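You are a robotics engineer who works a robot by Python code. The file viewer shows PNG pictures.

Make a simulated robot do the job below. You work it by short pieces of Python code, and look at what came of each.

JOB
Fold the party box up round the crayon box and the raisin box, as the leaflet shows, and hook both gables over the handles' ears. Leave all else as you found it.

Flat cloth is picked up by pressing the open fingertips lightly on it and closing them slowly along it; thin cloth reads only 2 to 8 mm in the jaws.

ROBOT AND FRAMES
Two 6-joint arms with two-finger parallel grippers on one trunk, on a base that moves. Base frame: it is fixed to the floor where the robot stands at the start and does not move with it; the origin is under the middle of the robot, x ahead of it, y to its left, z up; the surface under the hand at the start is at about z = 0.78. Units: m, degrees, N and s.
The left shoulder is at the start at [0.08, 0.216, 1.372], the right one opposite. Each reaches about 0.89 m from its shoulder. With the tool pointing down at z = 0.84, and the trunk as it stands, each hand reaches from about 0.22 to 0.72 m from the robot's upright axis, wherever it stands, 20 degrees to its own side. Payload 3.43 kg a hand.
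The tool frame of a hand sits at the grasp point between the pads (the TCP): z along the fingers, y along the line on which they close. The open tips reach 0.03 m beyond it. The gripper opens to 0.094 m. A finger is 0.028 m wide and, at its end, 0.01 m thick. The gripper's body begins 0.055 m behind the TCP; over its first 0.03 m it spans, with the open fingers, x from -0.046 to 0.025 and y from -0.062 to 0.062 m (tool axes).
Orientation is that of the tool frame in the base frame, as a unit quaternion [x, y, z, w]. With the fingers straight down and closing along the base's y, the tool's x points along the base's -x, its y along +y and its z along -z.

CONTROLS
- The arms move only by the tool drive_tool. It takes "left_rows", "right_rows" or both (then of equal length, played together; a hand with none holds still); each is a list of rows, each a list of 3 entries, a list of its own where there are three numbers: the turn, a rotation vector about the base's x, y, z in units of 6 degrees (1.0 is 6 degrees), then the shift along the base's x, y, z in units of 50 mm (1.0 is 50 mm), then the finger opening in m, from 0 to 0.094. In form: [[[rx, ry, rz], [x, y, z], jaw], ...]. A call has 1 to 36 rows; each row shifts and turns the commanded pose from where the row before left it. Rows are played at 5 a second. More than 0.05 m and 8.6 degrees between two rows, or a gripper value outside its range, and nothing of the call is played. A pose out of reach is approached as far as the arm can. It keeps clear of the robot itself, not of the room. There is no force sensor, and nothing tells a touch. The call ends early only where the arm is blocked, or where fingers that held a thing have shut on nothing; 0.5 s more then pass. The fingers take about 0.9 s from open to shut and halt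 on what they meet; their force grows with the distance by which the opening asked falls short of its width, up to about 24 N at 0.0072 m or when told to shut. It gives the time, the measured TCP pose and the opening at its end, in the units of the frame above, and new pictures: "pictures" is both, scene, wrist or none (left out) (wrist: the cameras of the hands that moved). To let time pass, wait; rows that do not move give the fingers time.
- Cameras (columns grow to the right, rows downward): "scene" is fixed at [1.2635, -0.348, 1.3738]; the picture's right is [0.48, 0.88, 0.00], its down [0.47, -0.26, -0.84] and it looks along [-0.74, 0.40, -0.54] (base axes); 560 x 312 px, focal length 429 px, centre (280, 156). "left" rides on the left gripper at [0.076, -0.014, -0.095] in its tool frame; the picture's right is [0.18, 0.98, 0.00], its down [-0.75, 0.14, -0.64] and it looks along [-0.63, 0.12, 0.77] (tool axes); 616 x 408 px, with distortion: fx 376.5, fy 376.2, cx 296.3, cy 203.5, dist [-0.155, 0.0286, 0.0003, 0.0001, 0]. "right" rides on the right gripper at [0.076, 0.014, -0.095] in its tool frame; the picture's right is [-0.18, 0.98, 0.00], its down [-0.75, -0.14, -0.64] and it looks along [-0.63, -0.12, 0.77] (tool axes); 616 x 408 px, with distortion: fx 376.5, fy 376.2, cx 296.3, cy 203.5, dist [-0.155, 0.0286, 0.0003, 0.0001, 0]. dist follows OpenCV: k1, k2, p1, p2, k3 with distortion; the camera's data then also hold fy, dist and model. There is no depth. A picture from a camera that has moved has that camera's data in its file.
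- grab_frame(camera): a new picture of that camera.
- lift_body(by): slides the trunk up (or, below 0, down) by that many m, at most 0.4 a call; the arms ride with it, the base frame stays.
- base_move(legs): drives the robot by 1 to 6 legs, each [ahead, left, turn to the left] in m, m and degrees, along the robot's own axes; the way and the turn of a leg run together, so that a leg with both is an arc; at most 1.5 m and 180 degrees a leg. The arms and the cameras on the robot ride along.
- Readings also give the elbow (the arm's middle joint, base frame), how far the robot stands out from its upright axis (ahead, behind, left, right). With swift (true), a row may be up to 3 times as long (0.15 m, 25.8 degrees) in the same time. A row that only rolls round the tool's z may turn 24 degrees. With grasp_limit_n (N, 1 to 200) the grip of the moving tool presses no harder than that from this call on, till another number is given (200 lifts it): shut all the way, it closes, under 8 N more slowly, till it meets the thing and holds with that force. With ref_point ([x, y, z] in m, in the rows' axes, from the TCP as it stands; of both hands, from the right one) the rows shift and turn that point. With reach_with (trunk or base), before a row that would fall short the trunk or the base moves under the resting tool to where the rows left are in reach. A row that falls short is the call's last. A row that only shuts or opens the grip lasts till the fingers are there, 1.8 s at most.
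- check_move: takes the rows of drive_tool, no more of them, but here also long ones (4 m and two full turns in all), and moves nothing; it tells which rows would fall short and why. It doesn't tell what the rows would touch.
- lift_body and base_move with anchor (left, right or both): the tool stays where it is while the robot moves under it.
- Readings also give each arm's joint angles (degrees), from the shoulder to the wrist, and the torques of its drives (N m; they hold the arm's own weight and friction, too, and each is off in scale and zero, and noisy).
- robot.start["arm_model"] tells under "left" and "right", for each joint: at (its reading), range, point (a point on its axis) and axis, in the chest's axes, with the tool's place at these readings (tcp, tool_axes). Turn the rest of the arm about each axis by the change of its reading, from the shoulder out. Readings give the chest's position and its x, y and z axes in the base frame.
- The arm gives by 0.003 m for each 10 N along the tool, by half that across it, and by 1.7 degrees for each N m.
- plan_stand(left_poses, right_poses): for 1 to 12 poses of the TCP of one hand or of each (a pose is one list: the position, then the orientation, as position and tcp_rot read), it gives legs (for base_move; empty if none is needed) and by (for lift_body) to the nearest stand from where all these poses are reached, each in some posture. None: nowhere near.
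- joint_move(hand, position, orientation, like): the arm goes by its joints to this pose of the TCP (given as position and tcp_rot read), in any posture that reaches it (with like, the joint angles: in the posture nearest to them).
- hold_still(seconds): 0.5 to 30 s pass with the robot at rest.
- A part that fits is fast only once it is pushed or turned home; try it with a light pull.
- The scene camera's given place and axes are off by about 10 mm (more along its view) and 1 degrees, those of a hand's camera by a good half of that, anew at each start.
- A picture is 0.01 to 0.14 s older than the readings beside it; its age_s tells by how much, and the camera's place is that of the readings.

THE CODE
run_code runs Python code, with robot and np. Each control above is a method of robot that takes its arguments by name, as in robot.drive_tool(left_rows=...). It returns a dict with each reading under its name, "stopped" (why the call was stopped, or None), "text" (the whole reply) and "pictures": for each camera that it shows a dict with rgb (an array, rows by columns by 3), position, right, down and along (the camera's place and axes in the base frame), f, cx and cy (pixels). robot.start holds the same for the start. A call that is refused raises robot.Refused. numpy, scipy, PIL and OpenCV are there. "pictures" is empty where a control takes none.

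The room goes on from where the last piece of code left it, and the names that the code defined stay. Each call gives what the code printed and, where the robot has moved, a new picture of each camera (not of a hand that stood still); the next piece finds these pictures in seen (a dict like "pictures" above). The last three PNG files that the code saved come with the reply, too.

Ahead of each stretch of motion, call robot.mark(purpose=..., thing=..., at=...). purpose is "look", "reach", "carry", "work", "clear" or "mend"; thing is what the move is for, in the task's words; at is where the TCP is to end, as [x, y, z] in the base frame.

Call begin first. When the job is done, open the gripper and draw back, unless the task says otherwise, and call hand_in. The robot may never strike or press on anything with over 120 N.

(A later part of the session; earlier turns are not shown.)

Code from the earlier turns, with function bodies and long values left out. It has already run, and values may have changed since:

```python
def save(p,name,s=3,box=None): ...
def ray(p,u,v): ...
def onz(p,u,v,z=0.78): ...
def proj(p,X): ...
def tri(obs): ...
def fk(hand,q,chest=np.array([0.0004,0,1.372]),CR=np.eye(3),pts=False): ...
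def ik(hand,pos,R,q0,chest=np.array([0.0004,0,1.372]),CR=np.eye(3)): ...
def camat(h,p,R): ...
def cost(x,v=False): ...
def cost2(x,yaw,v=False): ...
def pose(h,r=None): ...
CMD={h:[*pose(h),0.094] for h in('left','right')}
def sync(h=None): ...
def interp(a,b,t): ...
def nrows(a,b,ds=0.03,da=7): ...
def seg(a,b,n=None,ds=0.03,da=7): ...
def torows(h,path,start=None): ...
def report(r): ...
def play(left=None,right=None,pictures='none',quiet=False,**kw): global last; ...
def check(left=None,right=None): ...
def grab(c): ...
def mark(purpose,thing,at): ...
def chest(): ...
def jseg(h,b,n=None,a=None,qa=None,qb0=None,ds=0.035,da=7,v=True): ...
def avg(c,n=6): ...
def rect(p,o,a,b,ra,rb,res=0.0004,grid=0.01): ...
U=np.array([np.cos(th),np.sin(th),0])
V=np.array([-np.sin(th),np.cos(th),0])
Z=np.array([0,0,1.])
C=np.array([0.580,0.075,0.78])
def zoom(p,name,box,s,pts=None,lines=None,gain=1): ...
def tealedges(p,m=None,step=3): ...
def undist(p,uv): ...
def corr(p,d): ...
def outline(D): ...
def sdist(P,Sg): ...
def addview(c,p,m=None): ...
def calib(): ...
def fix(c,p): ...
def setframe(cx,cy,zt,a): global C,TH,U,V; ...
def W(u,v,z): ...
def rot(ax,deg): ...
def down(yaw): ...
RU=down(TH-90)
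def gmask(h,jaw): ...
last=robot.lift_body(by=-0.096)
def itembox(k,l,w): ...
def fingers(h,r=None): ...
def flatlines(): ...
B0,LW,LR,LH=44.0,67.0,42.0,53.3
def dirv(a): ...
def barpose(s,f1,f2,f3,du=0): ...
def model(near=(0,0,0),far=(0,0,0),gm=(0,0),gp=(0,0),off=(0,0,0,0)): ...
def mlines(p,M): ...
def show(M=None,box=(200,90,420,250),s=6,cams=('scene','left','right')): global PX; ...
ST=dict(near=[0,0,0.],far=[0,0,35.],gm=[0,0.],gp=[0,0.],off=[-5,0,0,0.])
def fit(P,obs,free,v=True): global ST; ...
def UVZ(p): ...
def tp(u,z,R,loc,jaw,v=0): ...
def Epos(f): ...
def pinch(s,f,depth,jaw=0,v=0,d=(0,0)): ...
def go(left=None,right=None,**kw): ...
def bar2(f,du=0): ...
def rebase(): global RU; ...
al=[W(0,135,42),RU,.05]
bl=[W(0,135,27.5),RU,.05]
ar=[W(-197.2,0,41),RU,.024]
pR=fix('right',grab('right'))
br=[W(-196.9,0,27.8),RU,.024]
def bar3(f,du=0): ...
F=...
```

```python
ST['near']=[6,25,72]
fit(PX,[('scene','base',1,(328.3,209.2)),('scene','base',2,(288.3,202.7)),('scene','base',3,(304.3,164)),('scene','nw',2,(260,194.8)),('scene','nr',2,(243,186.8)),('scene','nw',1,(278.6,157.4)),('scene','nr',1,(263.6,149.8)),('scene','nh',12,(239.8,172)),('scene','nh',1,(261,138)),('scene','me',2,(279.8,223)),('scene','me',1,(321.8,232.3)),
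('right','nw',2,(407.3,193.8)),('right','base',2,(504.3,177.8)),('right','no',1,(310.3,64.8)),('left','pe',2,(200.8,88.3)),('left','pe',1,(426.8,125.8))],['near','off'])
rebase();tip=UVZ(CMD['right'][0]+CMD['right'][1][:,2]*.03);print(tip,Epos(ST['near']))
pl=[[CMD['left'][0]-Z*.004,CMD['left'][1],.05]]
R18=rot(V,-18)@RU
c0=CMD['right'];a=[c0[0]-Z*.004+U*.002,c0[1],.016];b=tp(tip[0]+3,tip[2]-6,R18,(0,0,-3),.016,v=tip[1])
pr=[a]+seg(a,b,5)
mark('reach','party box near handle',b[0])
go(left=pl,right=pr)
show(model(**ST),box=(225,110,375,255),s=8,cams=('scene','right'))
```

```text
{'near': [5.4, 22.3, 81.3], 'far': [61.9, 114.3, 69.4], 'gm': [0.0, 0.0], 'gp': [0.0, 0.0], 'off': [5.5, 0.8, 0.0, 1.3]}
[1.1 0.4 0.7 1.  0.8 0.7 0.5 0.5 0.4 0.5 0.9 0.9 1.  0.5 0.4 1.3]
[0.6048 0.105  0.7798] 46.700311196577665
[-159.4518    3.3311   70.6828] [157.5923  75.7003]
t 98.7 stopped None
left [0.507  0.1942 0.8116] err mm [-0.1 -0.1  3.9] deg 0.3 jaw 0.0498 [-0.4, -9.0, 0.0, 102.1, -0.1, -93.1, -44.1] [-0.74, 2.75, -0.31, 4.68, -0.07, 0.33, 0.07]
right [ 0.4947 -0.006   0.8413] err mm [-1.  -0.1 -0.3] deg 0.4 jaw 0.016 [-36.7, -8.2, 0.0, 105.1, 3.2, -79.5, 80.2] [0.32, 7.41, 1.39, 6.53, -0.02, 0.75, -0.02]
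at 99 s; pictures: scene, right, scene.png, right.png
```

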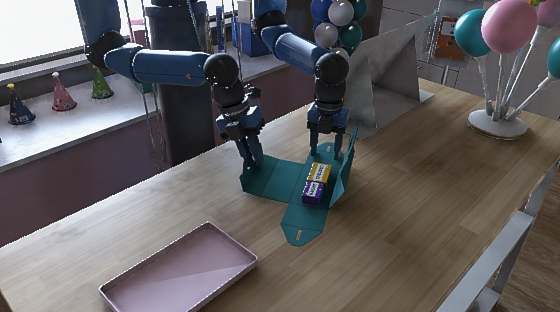

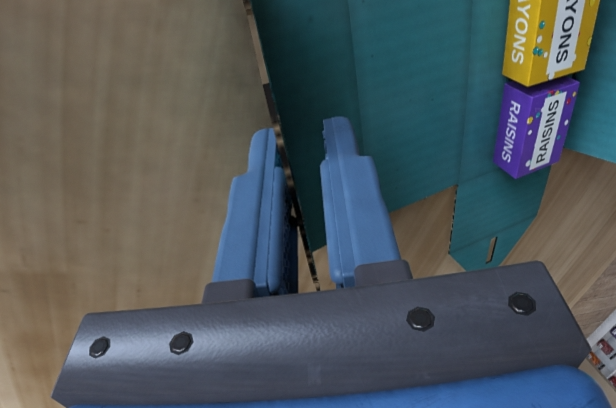

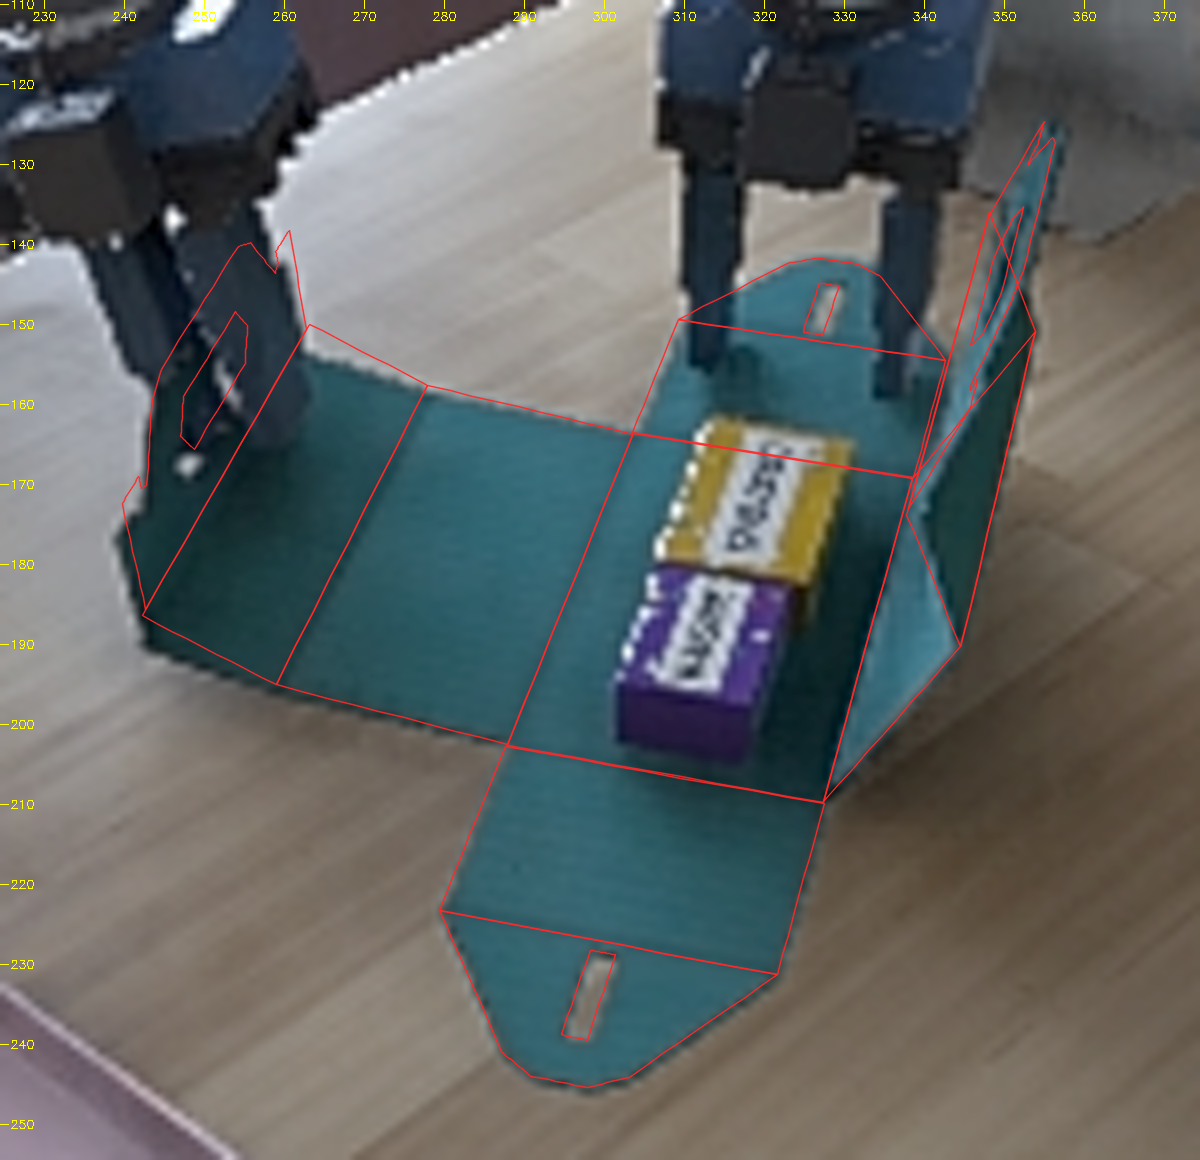

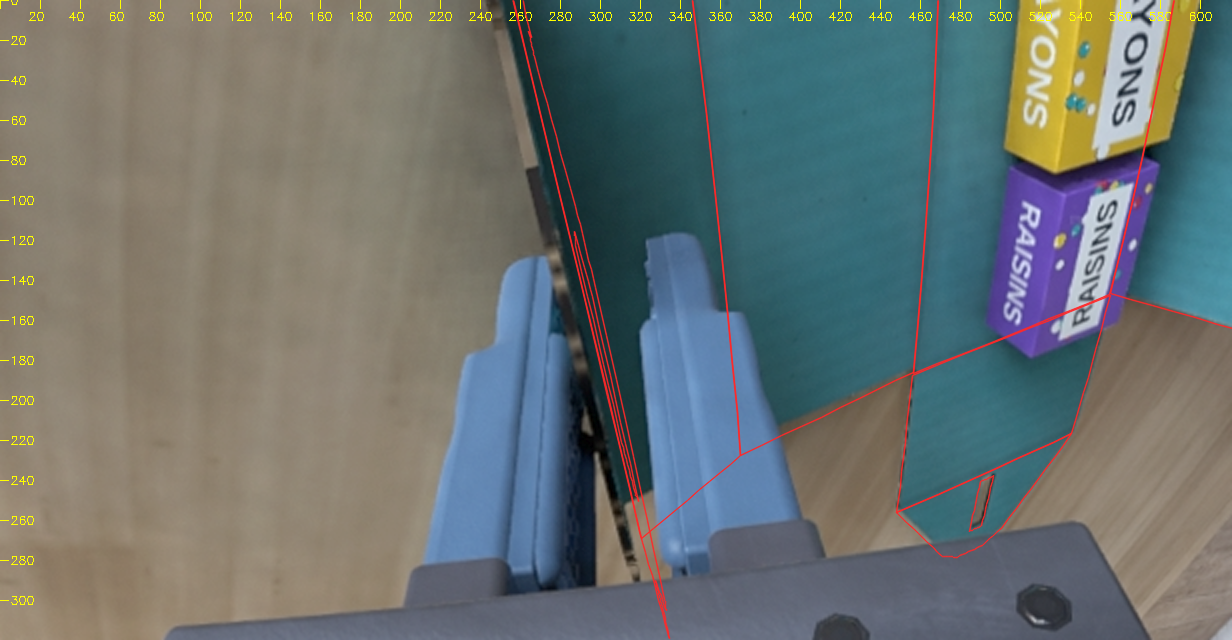

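```python
a=pinch(-1,(4,16,78),37,v=2)
mark('work','party box near long side',a[0])
go(right=[a],grasp_limit_n=24)
ST['near']=[4,16,78];show(model(**ST),box=(225,110,375,255),s=8,cams=('scene','right'))
```

```text
t 99.6 stopped None
left [0.507  0.1942 0.8115] err mm [-0.1 -0.1  3.8] deg 0.3 jaw 0.0498 [-0.4, -9.1, 0.0, 102.2, -0.1, -93.2, -44.1] [-0.39, 3.36, -0.48, 4.57, -0.14, 0.37, 0.06]
right [ 0.4922 -0.012   0.8432] err mm [-0.8 -1.3  1.1] deg 0.3 jaw 0.0057 [-37.0, -6.0, 0.0, 104.1, 1.9, -86.2, 80.6] [-0.3, 6.21, 1.2, 6.1, 0.1, 0.03, 0.03]
at 100 s; pictures: scene, right, scene.png, right.png
```

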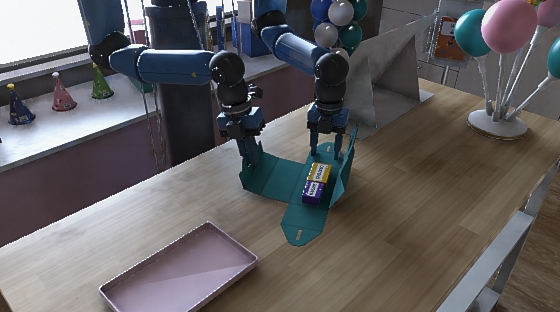

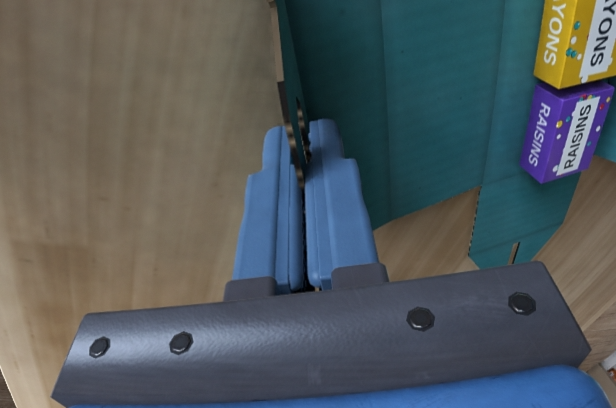

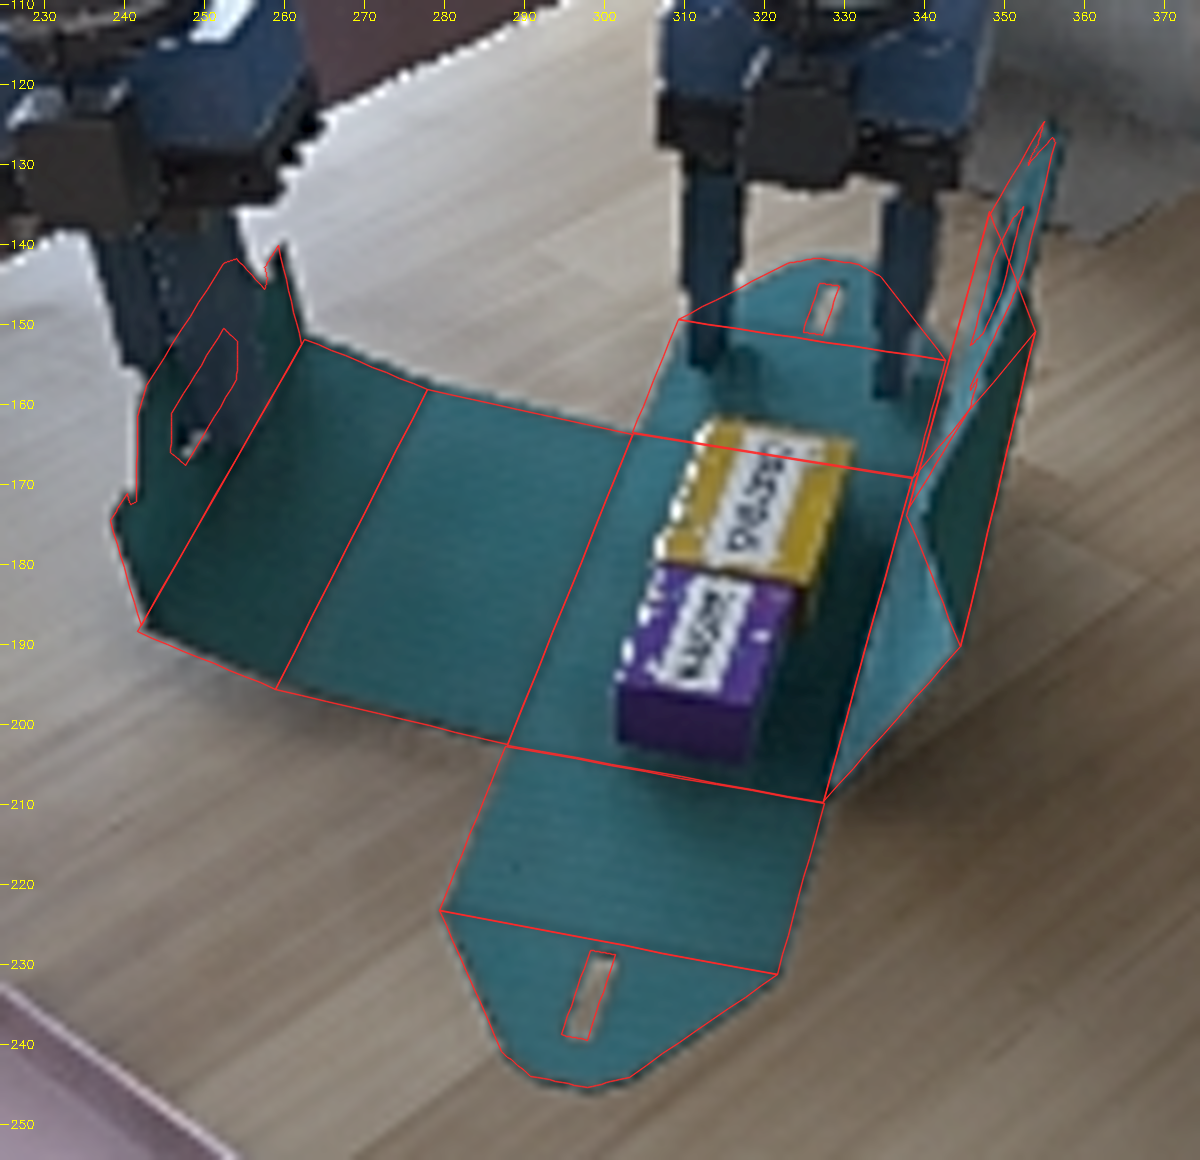

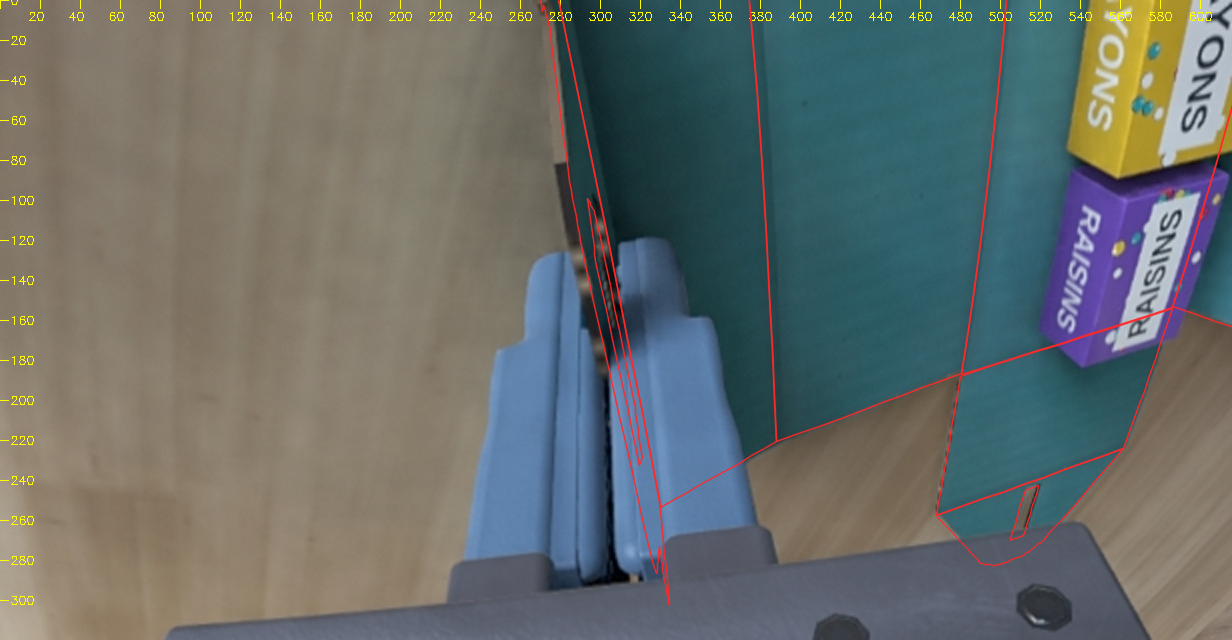

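```python
F=[(7,32,78),(11,50,78),(16,70,79),(22,90,81),(30,109,83),(40,127,85),(52,142,87),(65,155,88),(78,168,88),(90,180,88),(101,187,86),(112,192,85)]
pr=[pinch(-1,f,37,v=2,d=(1.5,0.5)) for f in F]
c0=CMD['left'];pv=c0[0]+c0[1]@[.0135,0,.026];Rt=rot(c0[1][:,1],-10)
b=[pv+Rt@(c0[0]-pv),Rt@c0[1],.05];print(UVZ(c0[0]),UVZ(b[0]))
pl=[c0]*3+seg(c0,b,4)
mark('work','party box near long side',pr[-1][0])
go(left=pl,right=pr)
ST['near']=list(F[-1]);show(model(**ST),box=(240,90,390,255),s=7)
```

```text
[ -2.006  132.3362  27.9   ] [ -1.8971 137.0534  29.8528]
t 102.3 stopped None
left [0.5035 0.1998 0.8143] err mm [-0.2  2.2  4.6] deg 0.2 jaw 0.0492 [5.5, -13.5, 0.0, 106.0, 7.5, -85.8, -50.4] [-0.69, 1.77, -0.51, 3.87, 0.15, 0.08, -0.01]
right [0.6177 0.1215 0.8822] err mm [0.9 0.8 1.6] deg 0.3 jaw 0.0057 [-40.9, 28.3, 0.0, 66.2, 0.4, -89.8, 84.1] [-0.09, 14.78, 1.23, 5.28, 0.12, 0.02, 0.37]
at 102 s; pictures: scene, right, left, scene.png, left.png, right.png
```

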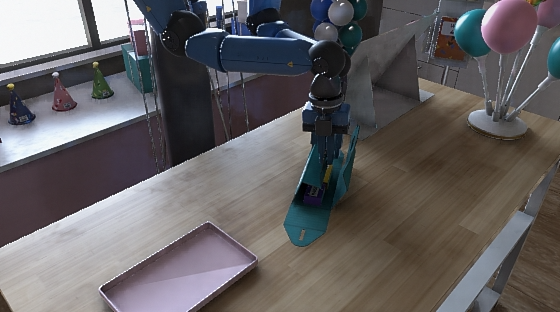

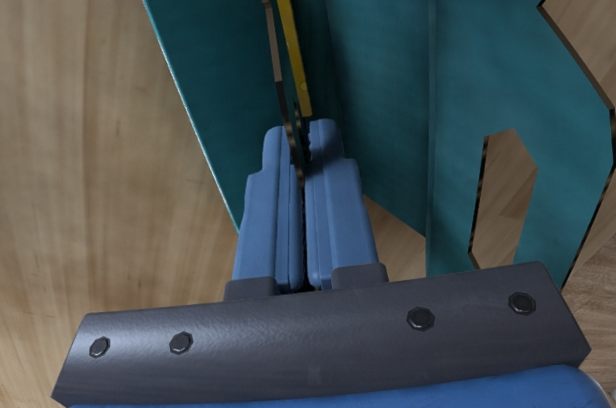

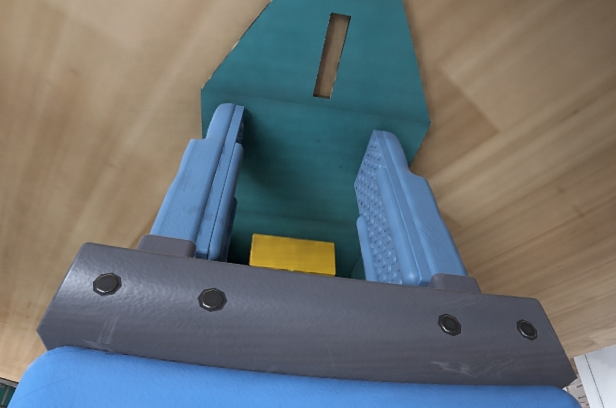

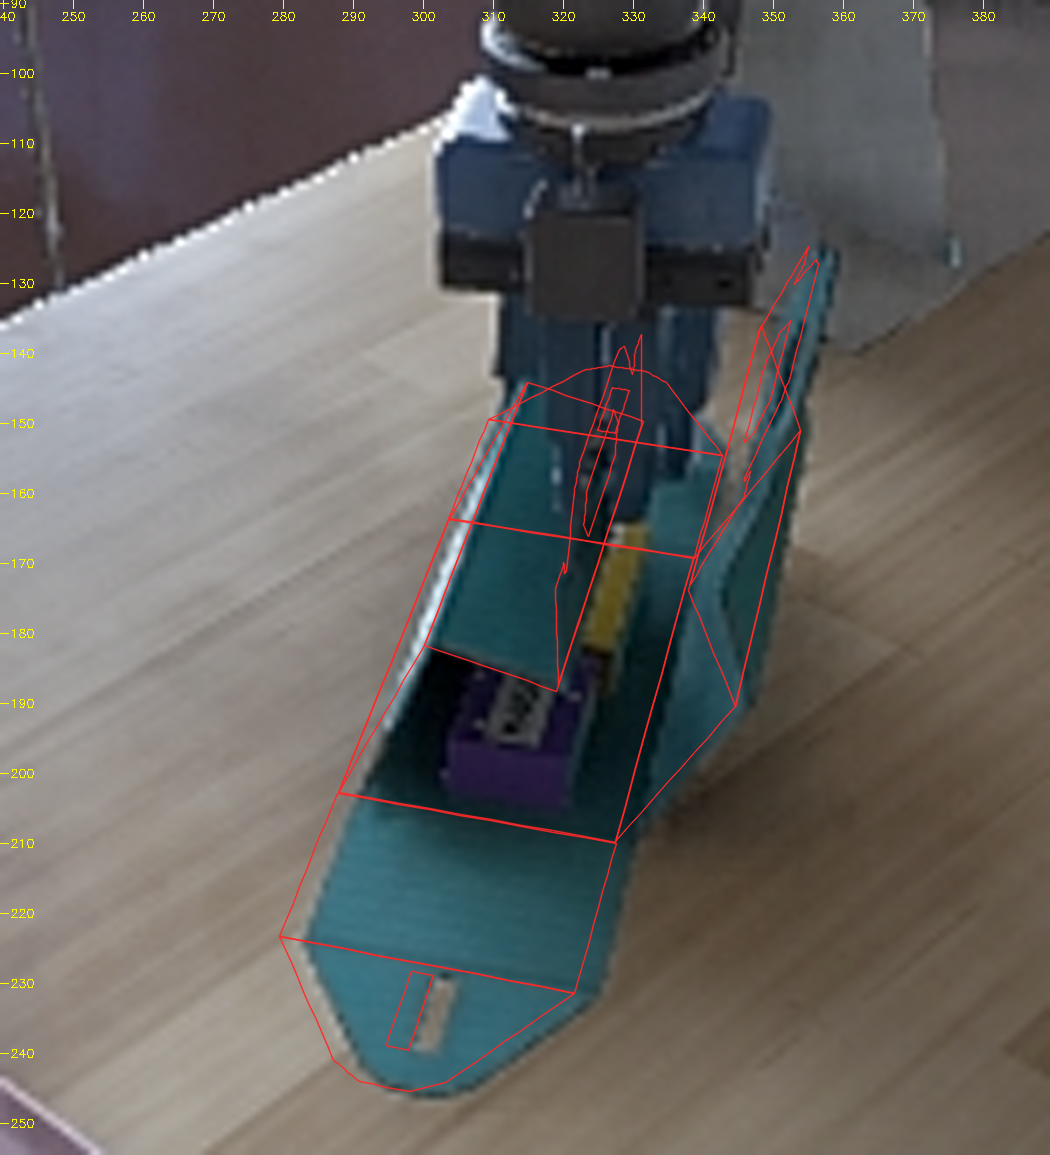

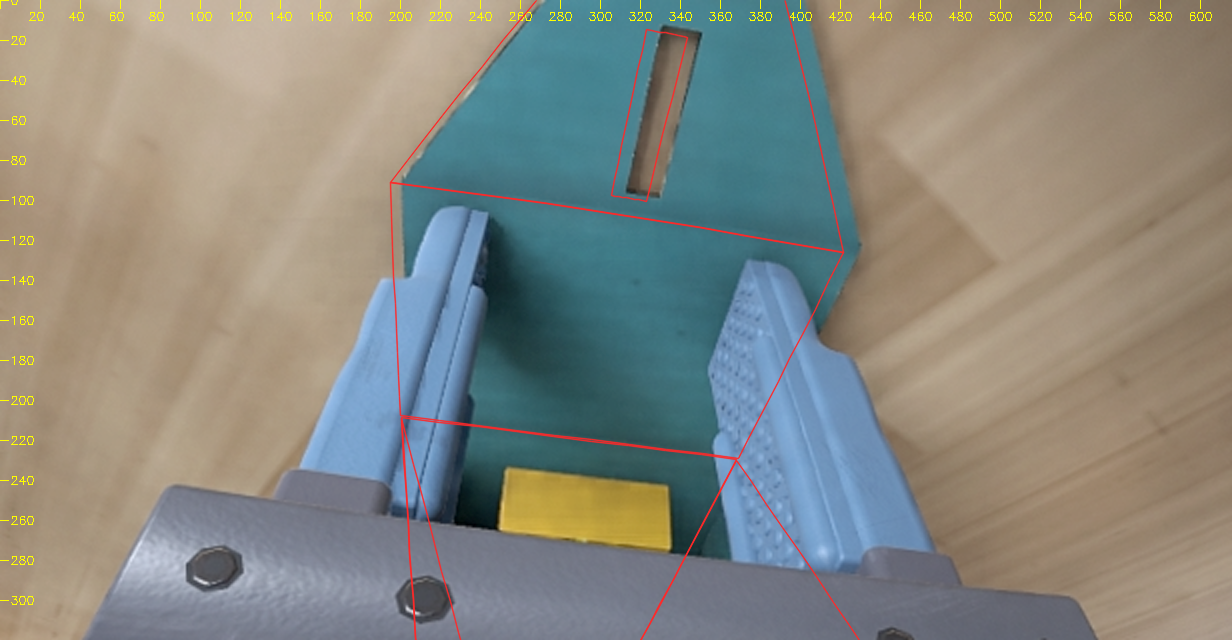

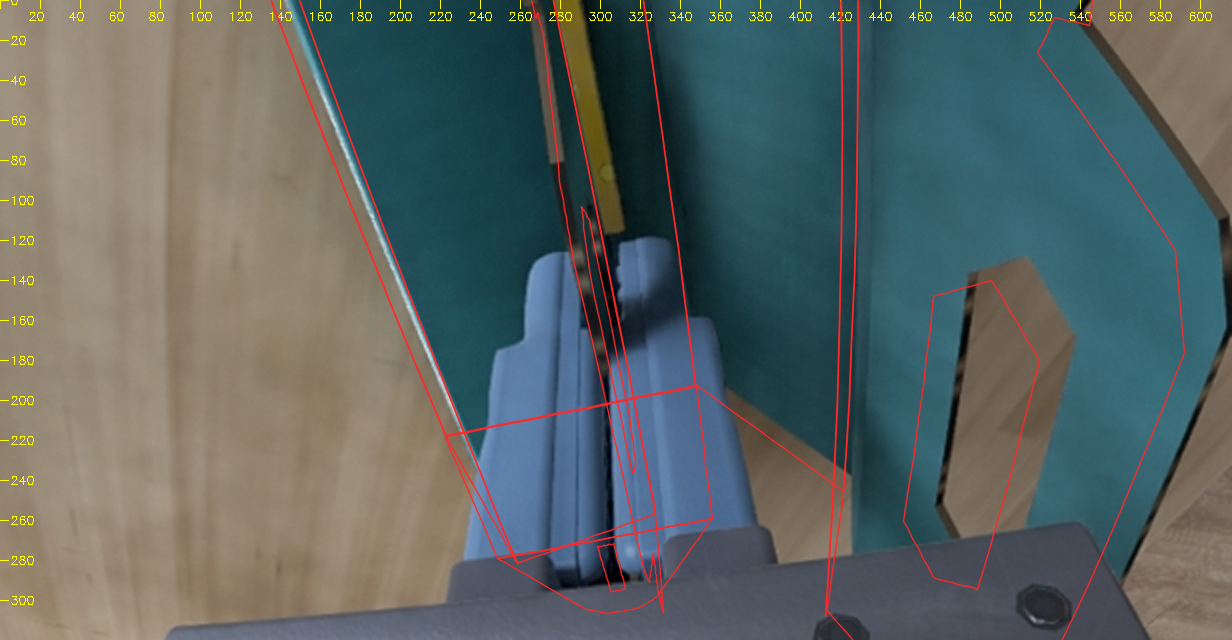

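```python
fit(PX,[('scene','base',1,(330.3,210)),('scene','base',2,(291,203.5)),('scene','me',2,(282.8,223.8)),('scene','me',1,(325,232)),('scene','fw',2,(346.3,191.5)),('left','pe',2,(200.8,88.5)),('left','pe',1,(430,121.8)),('right','fo',1,(513,128)),('right','fo',2,(537.5,168)),('right','fo',0,(484,136.5)),('right','fo',5,(468,252)),('right','fh',5,(609,111))],['far','off'])
rebase();print(Epos(ST['far']),UVZ(CMD['right'][0]))
def ot(u,z,tilt,j,v=-23): return tp(u,z,rot(V,-tilt)@RU,(0,-j*500,30),j,v=v)
a=pinch(-1,(88,150,85),37,v=2)
b=ot(-12,112,10,.03,v=-6);c=ot(-10,122,22,.05);d=ot(-3,122,22,.094)
pr=seg(CMD['right'],a,3)+[[a[0],a[1],.03]]+seg([a[0],a[1],.03],b,2)+seg(b,c,3)+seg(c,d,4)
mark('reach','party box handles',d[0])
go(right=pr)
ST['near']=[83,146,102];show(model(**ST),box=(240,70,390,255),s=6,cams=('scene','right'))
```

```text
{'near': [112, 192, 85], 'far': [61.6, 113.2, 71.6], 'gm': [0.0, 0.0], 'gp': [0.0, 0.0], 'off': [4.7, 1.9, 0.0, 0.9]}
[0.4 0.8 0.3 0.9 2.  0.5 0.7 0.7 0.5 0.2 1.1 0.8]
[0.6066 0.1097 0.7798] 47.558687345903174
[ 76.2292 148.901 ] [ 14.9731  -0.1004 100.8128]
t 105.6 stopped None
left [0.5035 0.199  0.8144] err mm [-0.2  1.4  4.7] deg 0.2 jaw 0.0493 [5.5, -13.5, 0.0, 106.0, 7.5, -85.8, -50.2] [-0.51, 1.34, -0.1, 4.2, -0.53, 0.04, 0.0]
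right [0.6426 0.116  0.9478] err mm [-0.8  0.2  0.6] deg 1.0 jaw 0.0939 [-37.5, 21.8, 0.0, 85.8, 3.9, -86.1, 81.2] [1.14, 15.71, 1.13, 6.57, -0.69, 0.68, -0.16]
at 106 s; pictures: scene, right, scene.png, right.png
```

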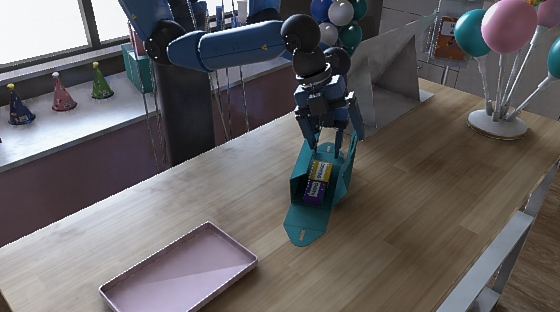

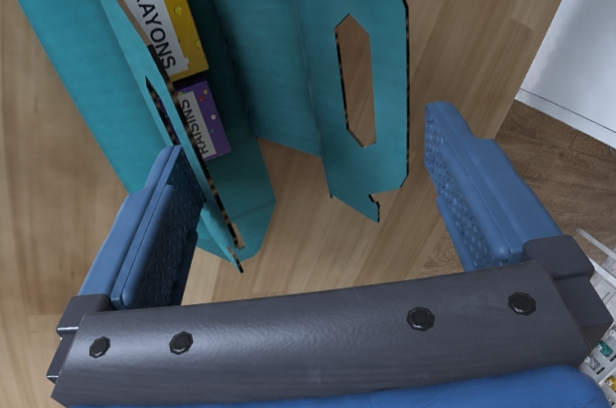

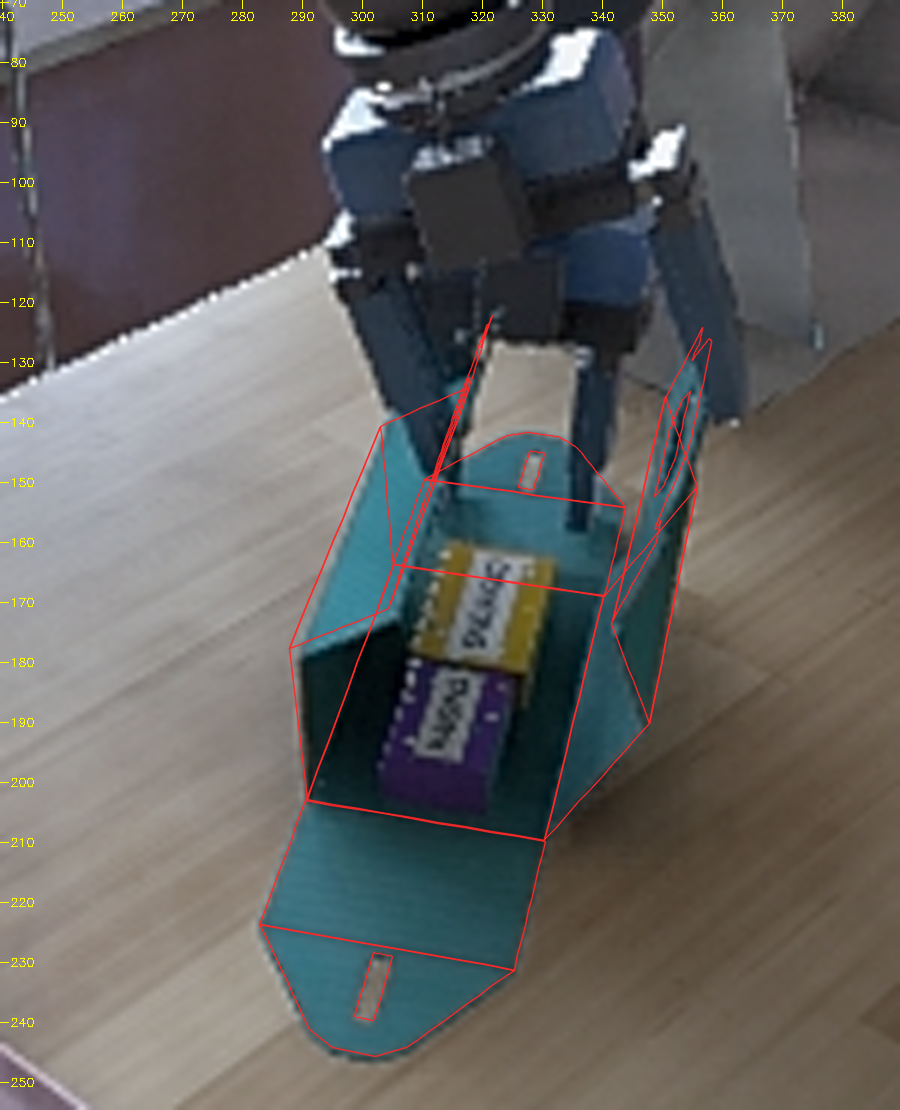

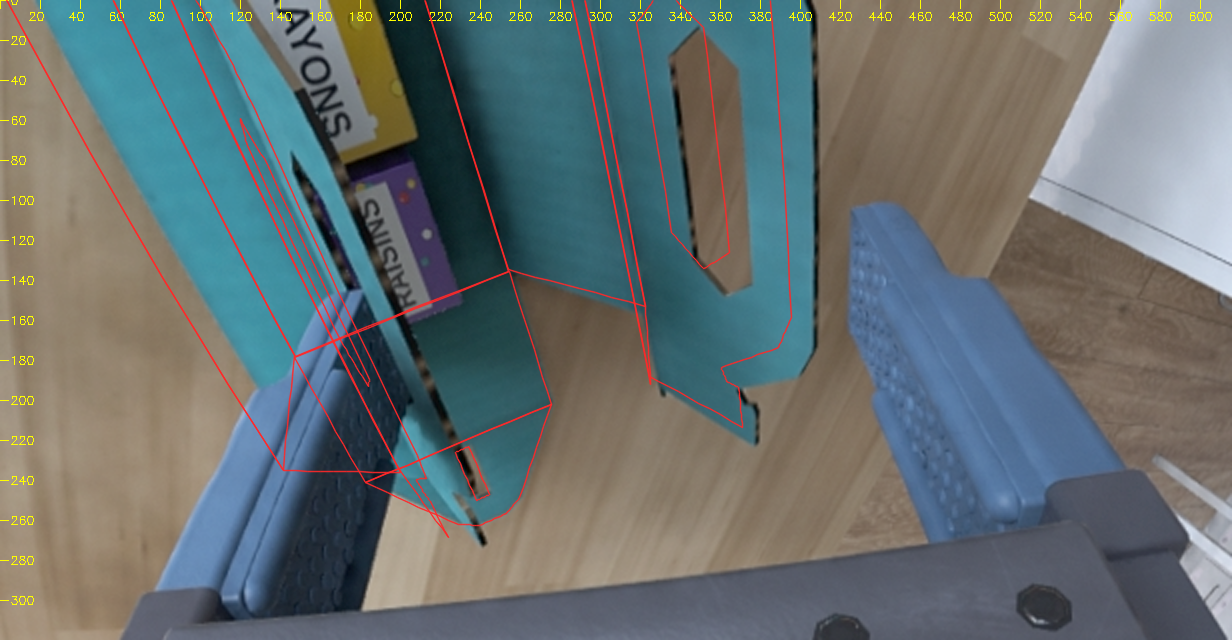

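```python
show(model(**ST),box=(240,70,390,255),s=6,cams=('left','right'))
zoom(PX['right'],'a.png',(100,40,280,280),5,gain=1.3)
```

```text
at 106 s; pictures: left.png, right.png, a.png
```

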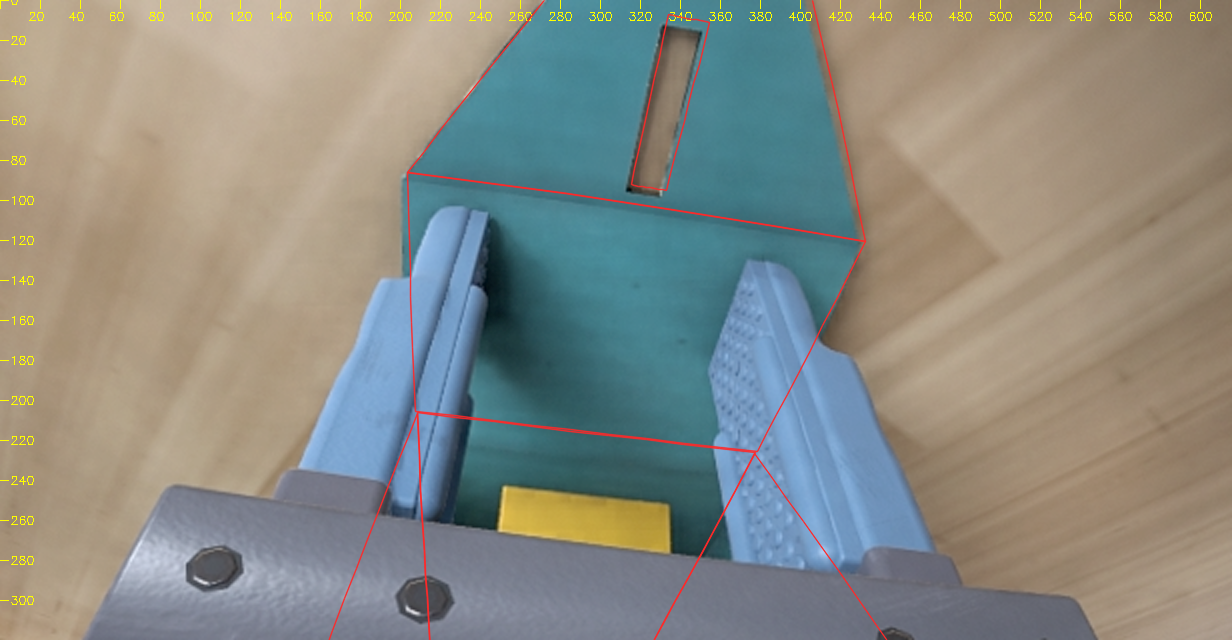

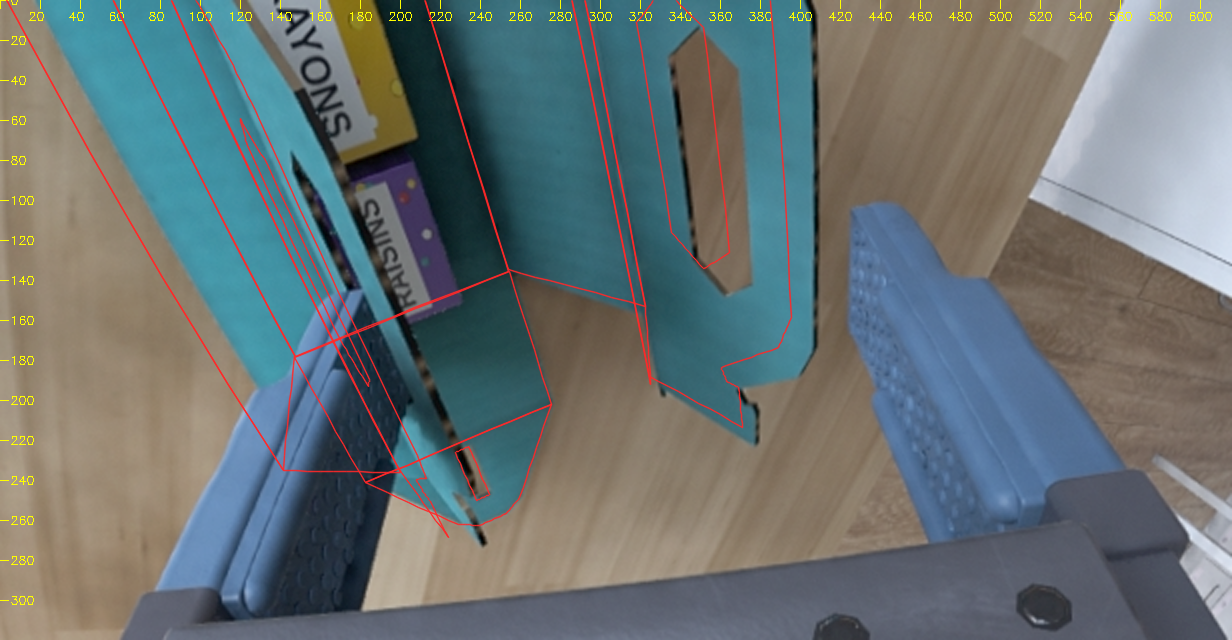

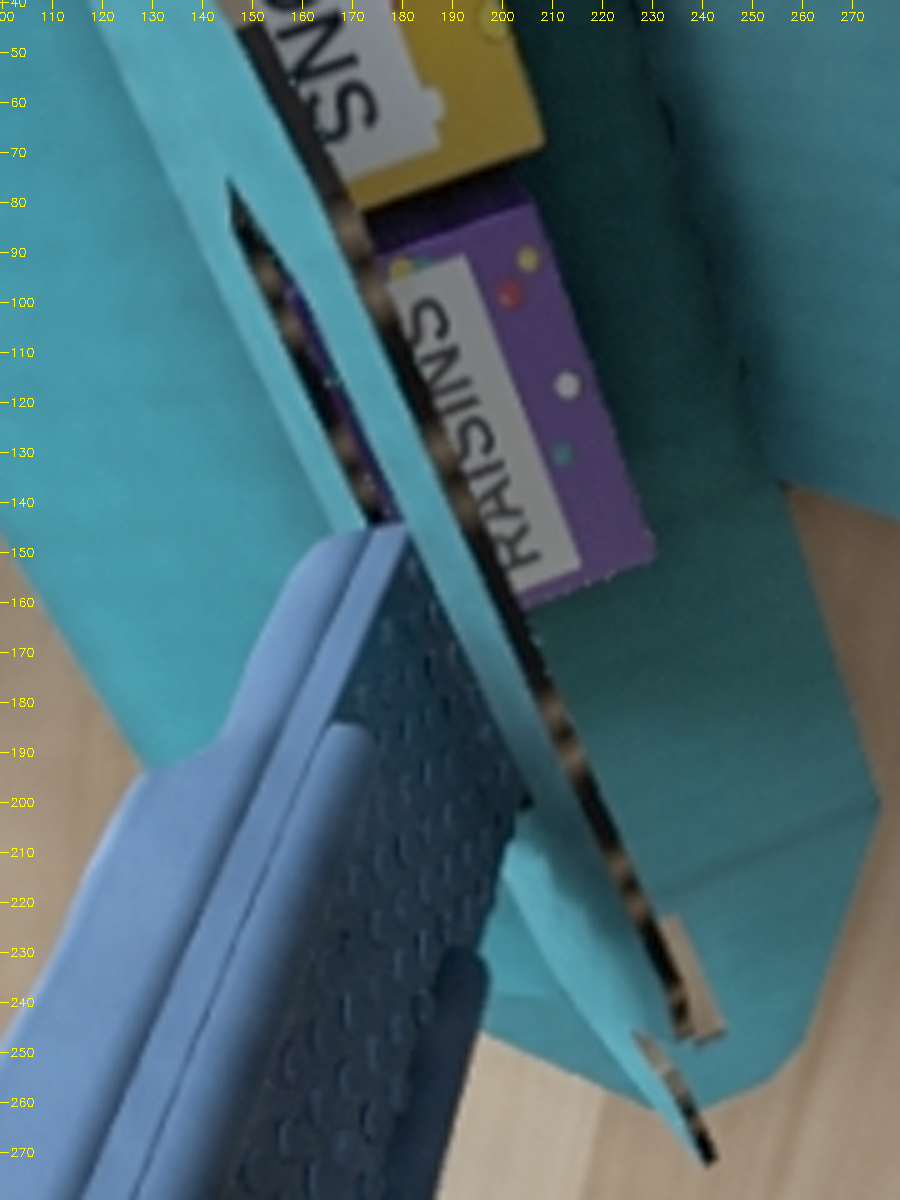

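```python
a=ot(-4,120,0,.094,v=-14);b=ot(-47,117,0,.094,v=-12);c=ot(-47,101,0,.094,v=-13)
mark('reach','party box handles',c[0])
go(right=seg(CMD['right'],a,4)+seg(a,b,3)+seg(b,c,2))
ST['near']=[70,128,82];ST['far']=[68,123,84];show(model(**ST),box=(240,70,390,255),s=6,cams=('scene','right'))
```

```text
t 108.2 stopped None
left [0.5042 0.1983 0.8138] err mm [0.5 0.7 4.1] deg 0.2 jaw 0.0493 [5.5, -13.4, 0.0, 105.8, 7.6, -85.9, -50.2] [-0.29, 1.96, -0.03, 3.76, -0.22, 0.15, -0.02]
right [0.6166 0.1006 0.9119] err mm [ 0.4 -0.3  1.1] deg 0.5 jaw 0.0939 [-39.4, 29.2, 0.0, 70.0, 0.1, -99.5, 82.2] [-0.71, 17.75, 1.19, 5.82, 0.02, 0.07, 0.08]
at 108 s; pictures: scene, right, scene.png, right.png
```

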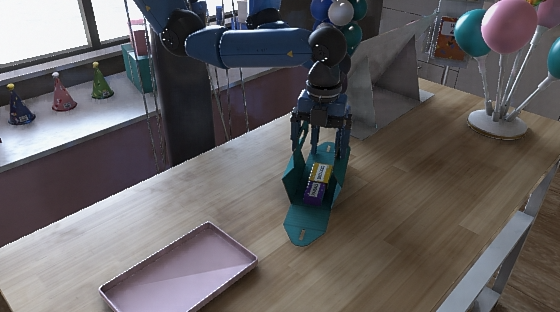

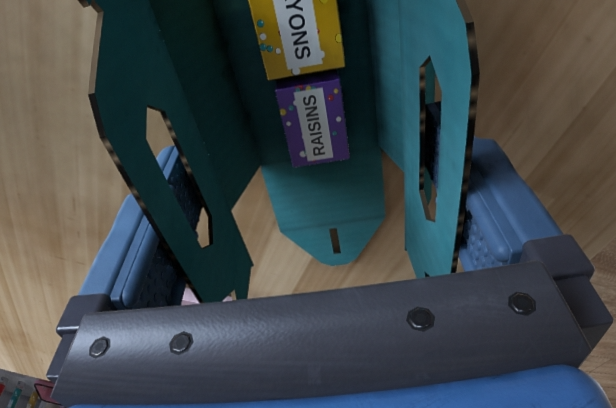

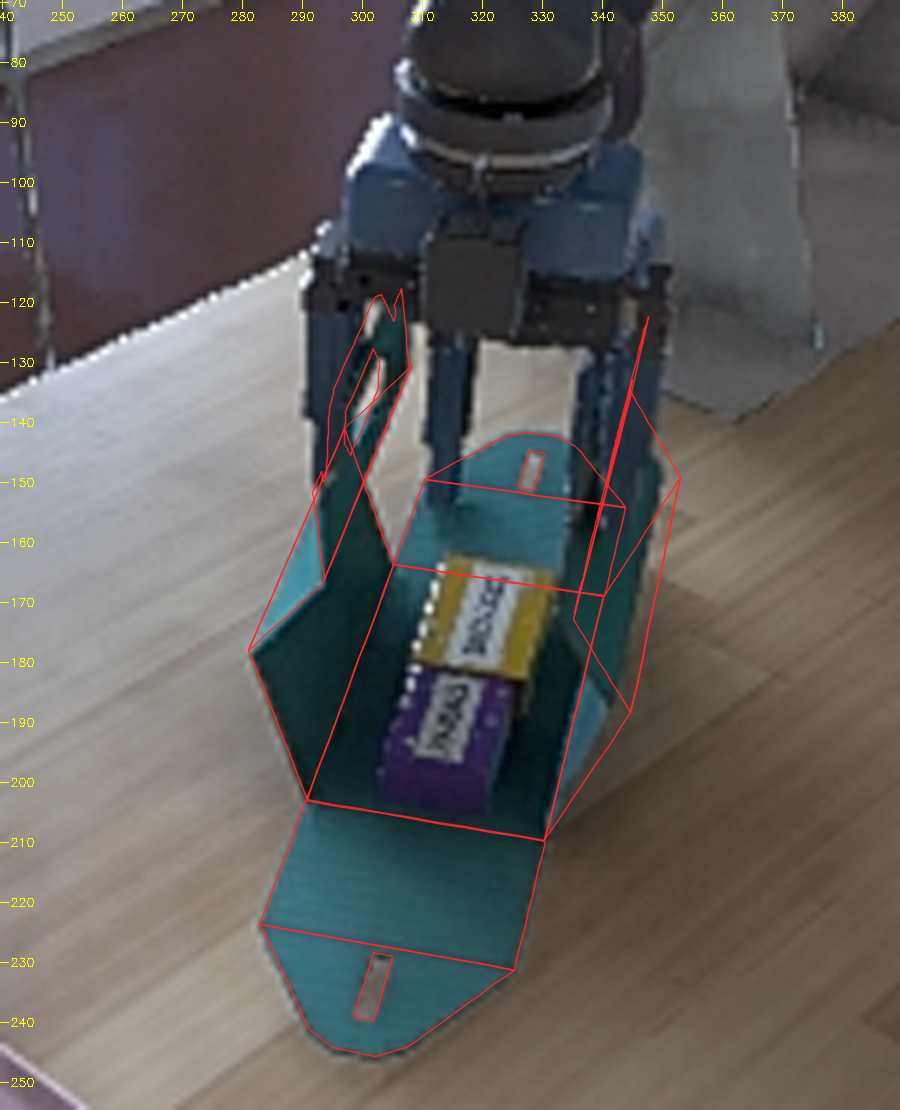

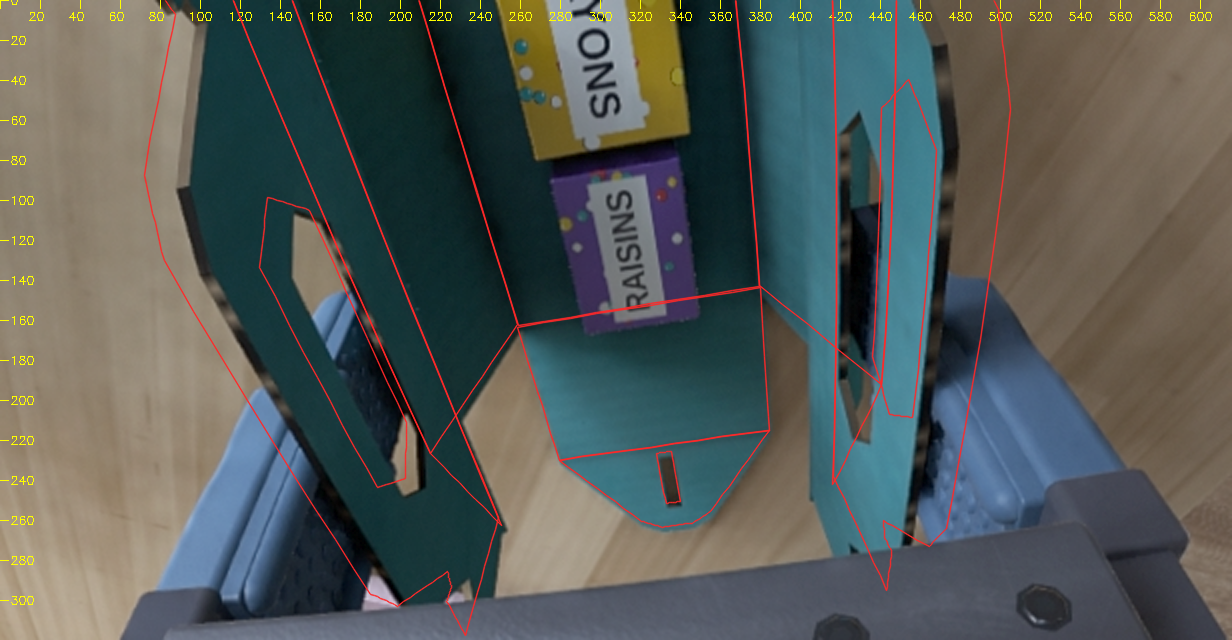

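```python
pr=[tp(0,z,RU,(0,0,30),j/1000,v=-13) for j,z in((86,96),(74,92),(62,88),(50,84),(38,79),(26,75),(18,71.5),(14,69),(14,68.5))]
mark('work','party box handles',pr[-1][0])
go(right=pr)
ST['near']=[90,180,90];ST['far']=[90,180,90];show(model(**ST),box=(240,90,390,255),s=7,cams=('scene','right'))
```

```text
t 110.8 stopped None
left [0.5041 0.1983 0.8139] err mm [0.4 0.7 4.2] deg 0.3 jaw 0.0493 [5.6, -13.3, 0.0, 105.6, 7.7, -85.7, -50.3] [-0.68, 1.1, 0.1, 3.73, -0.05, -0.31, -0.03]
right [0.6167 0.1031 0.8858] err mm [0.5 2.2 7.5] deg 0.6 jaw 0.0204 [-39.5, 29.5, 0.0, 64.8, -0.1, -93.9, 82.3] [-0.03, 10.31, 1.21, 2.34, 0.19, -0.14, -0.08]
at 112 s; pictures: scene, right, scene.png, right.png
```

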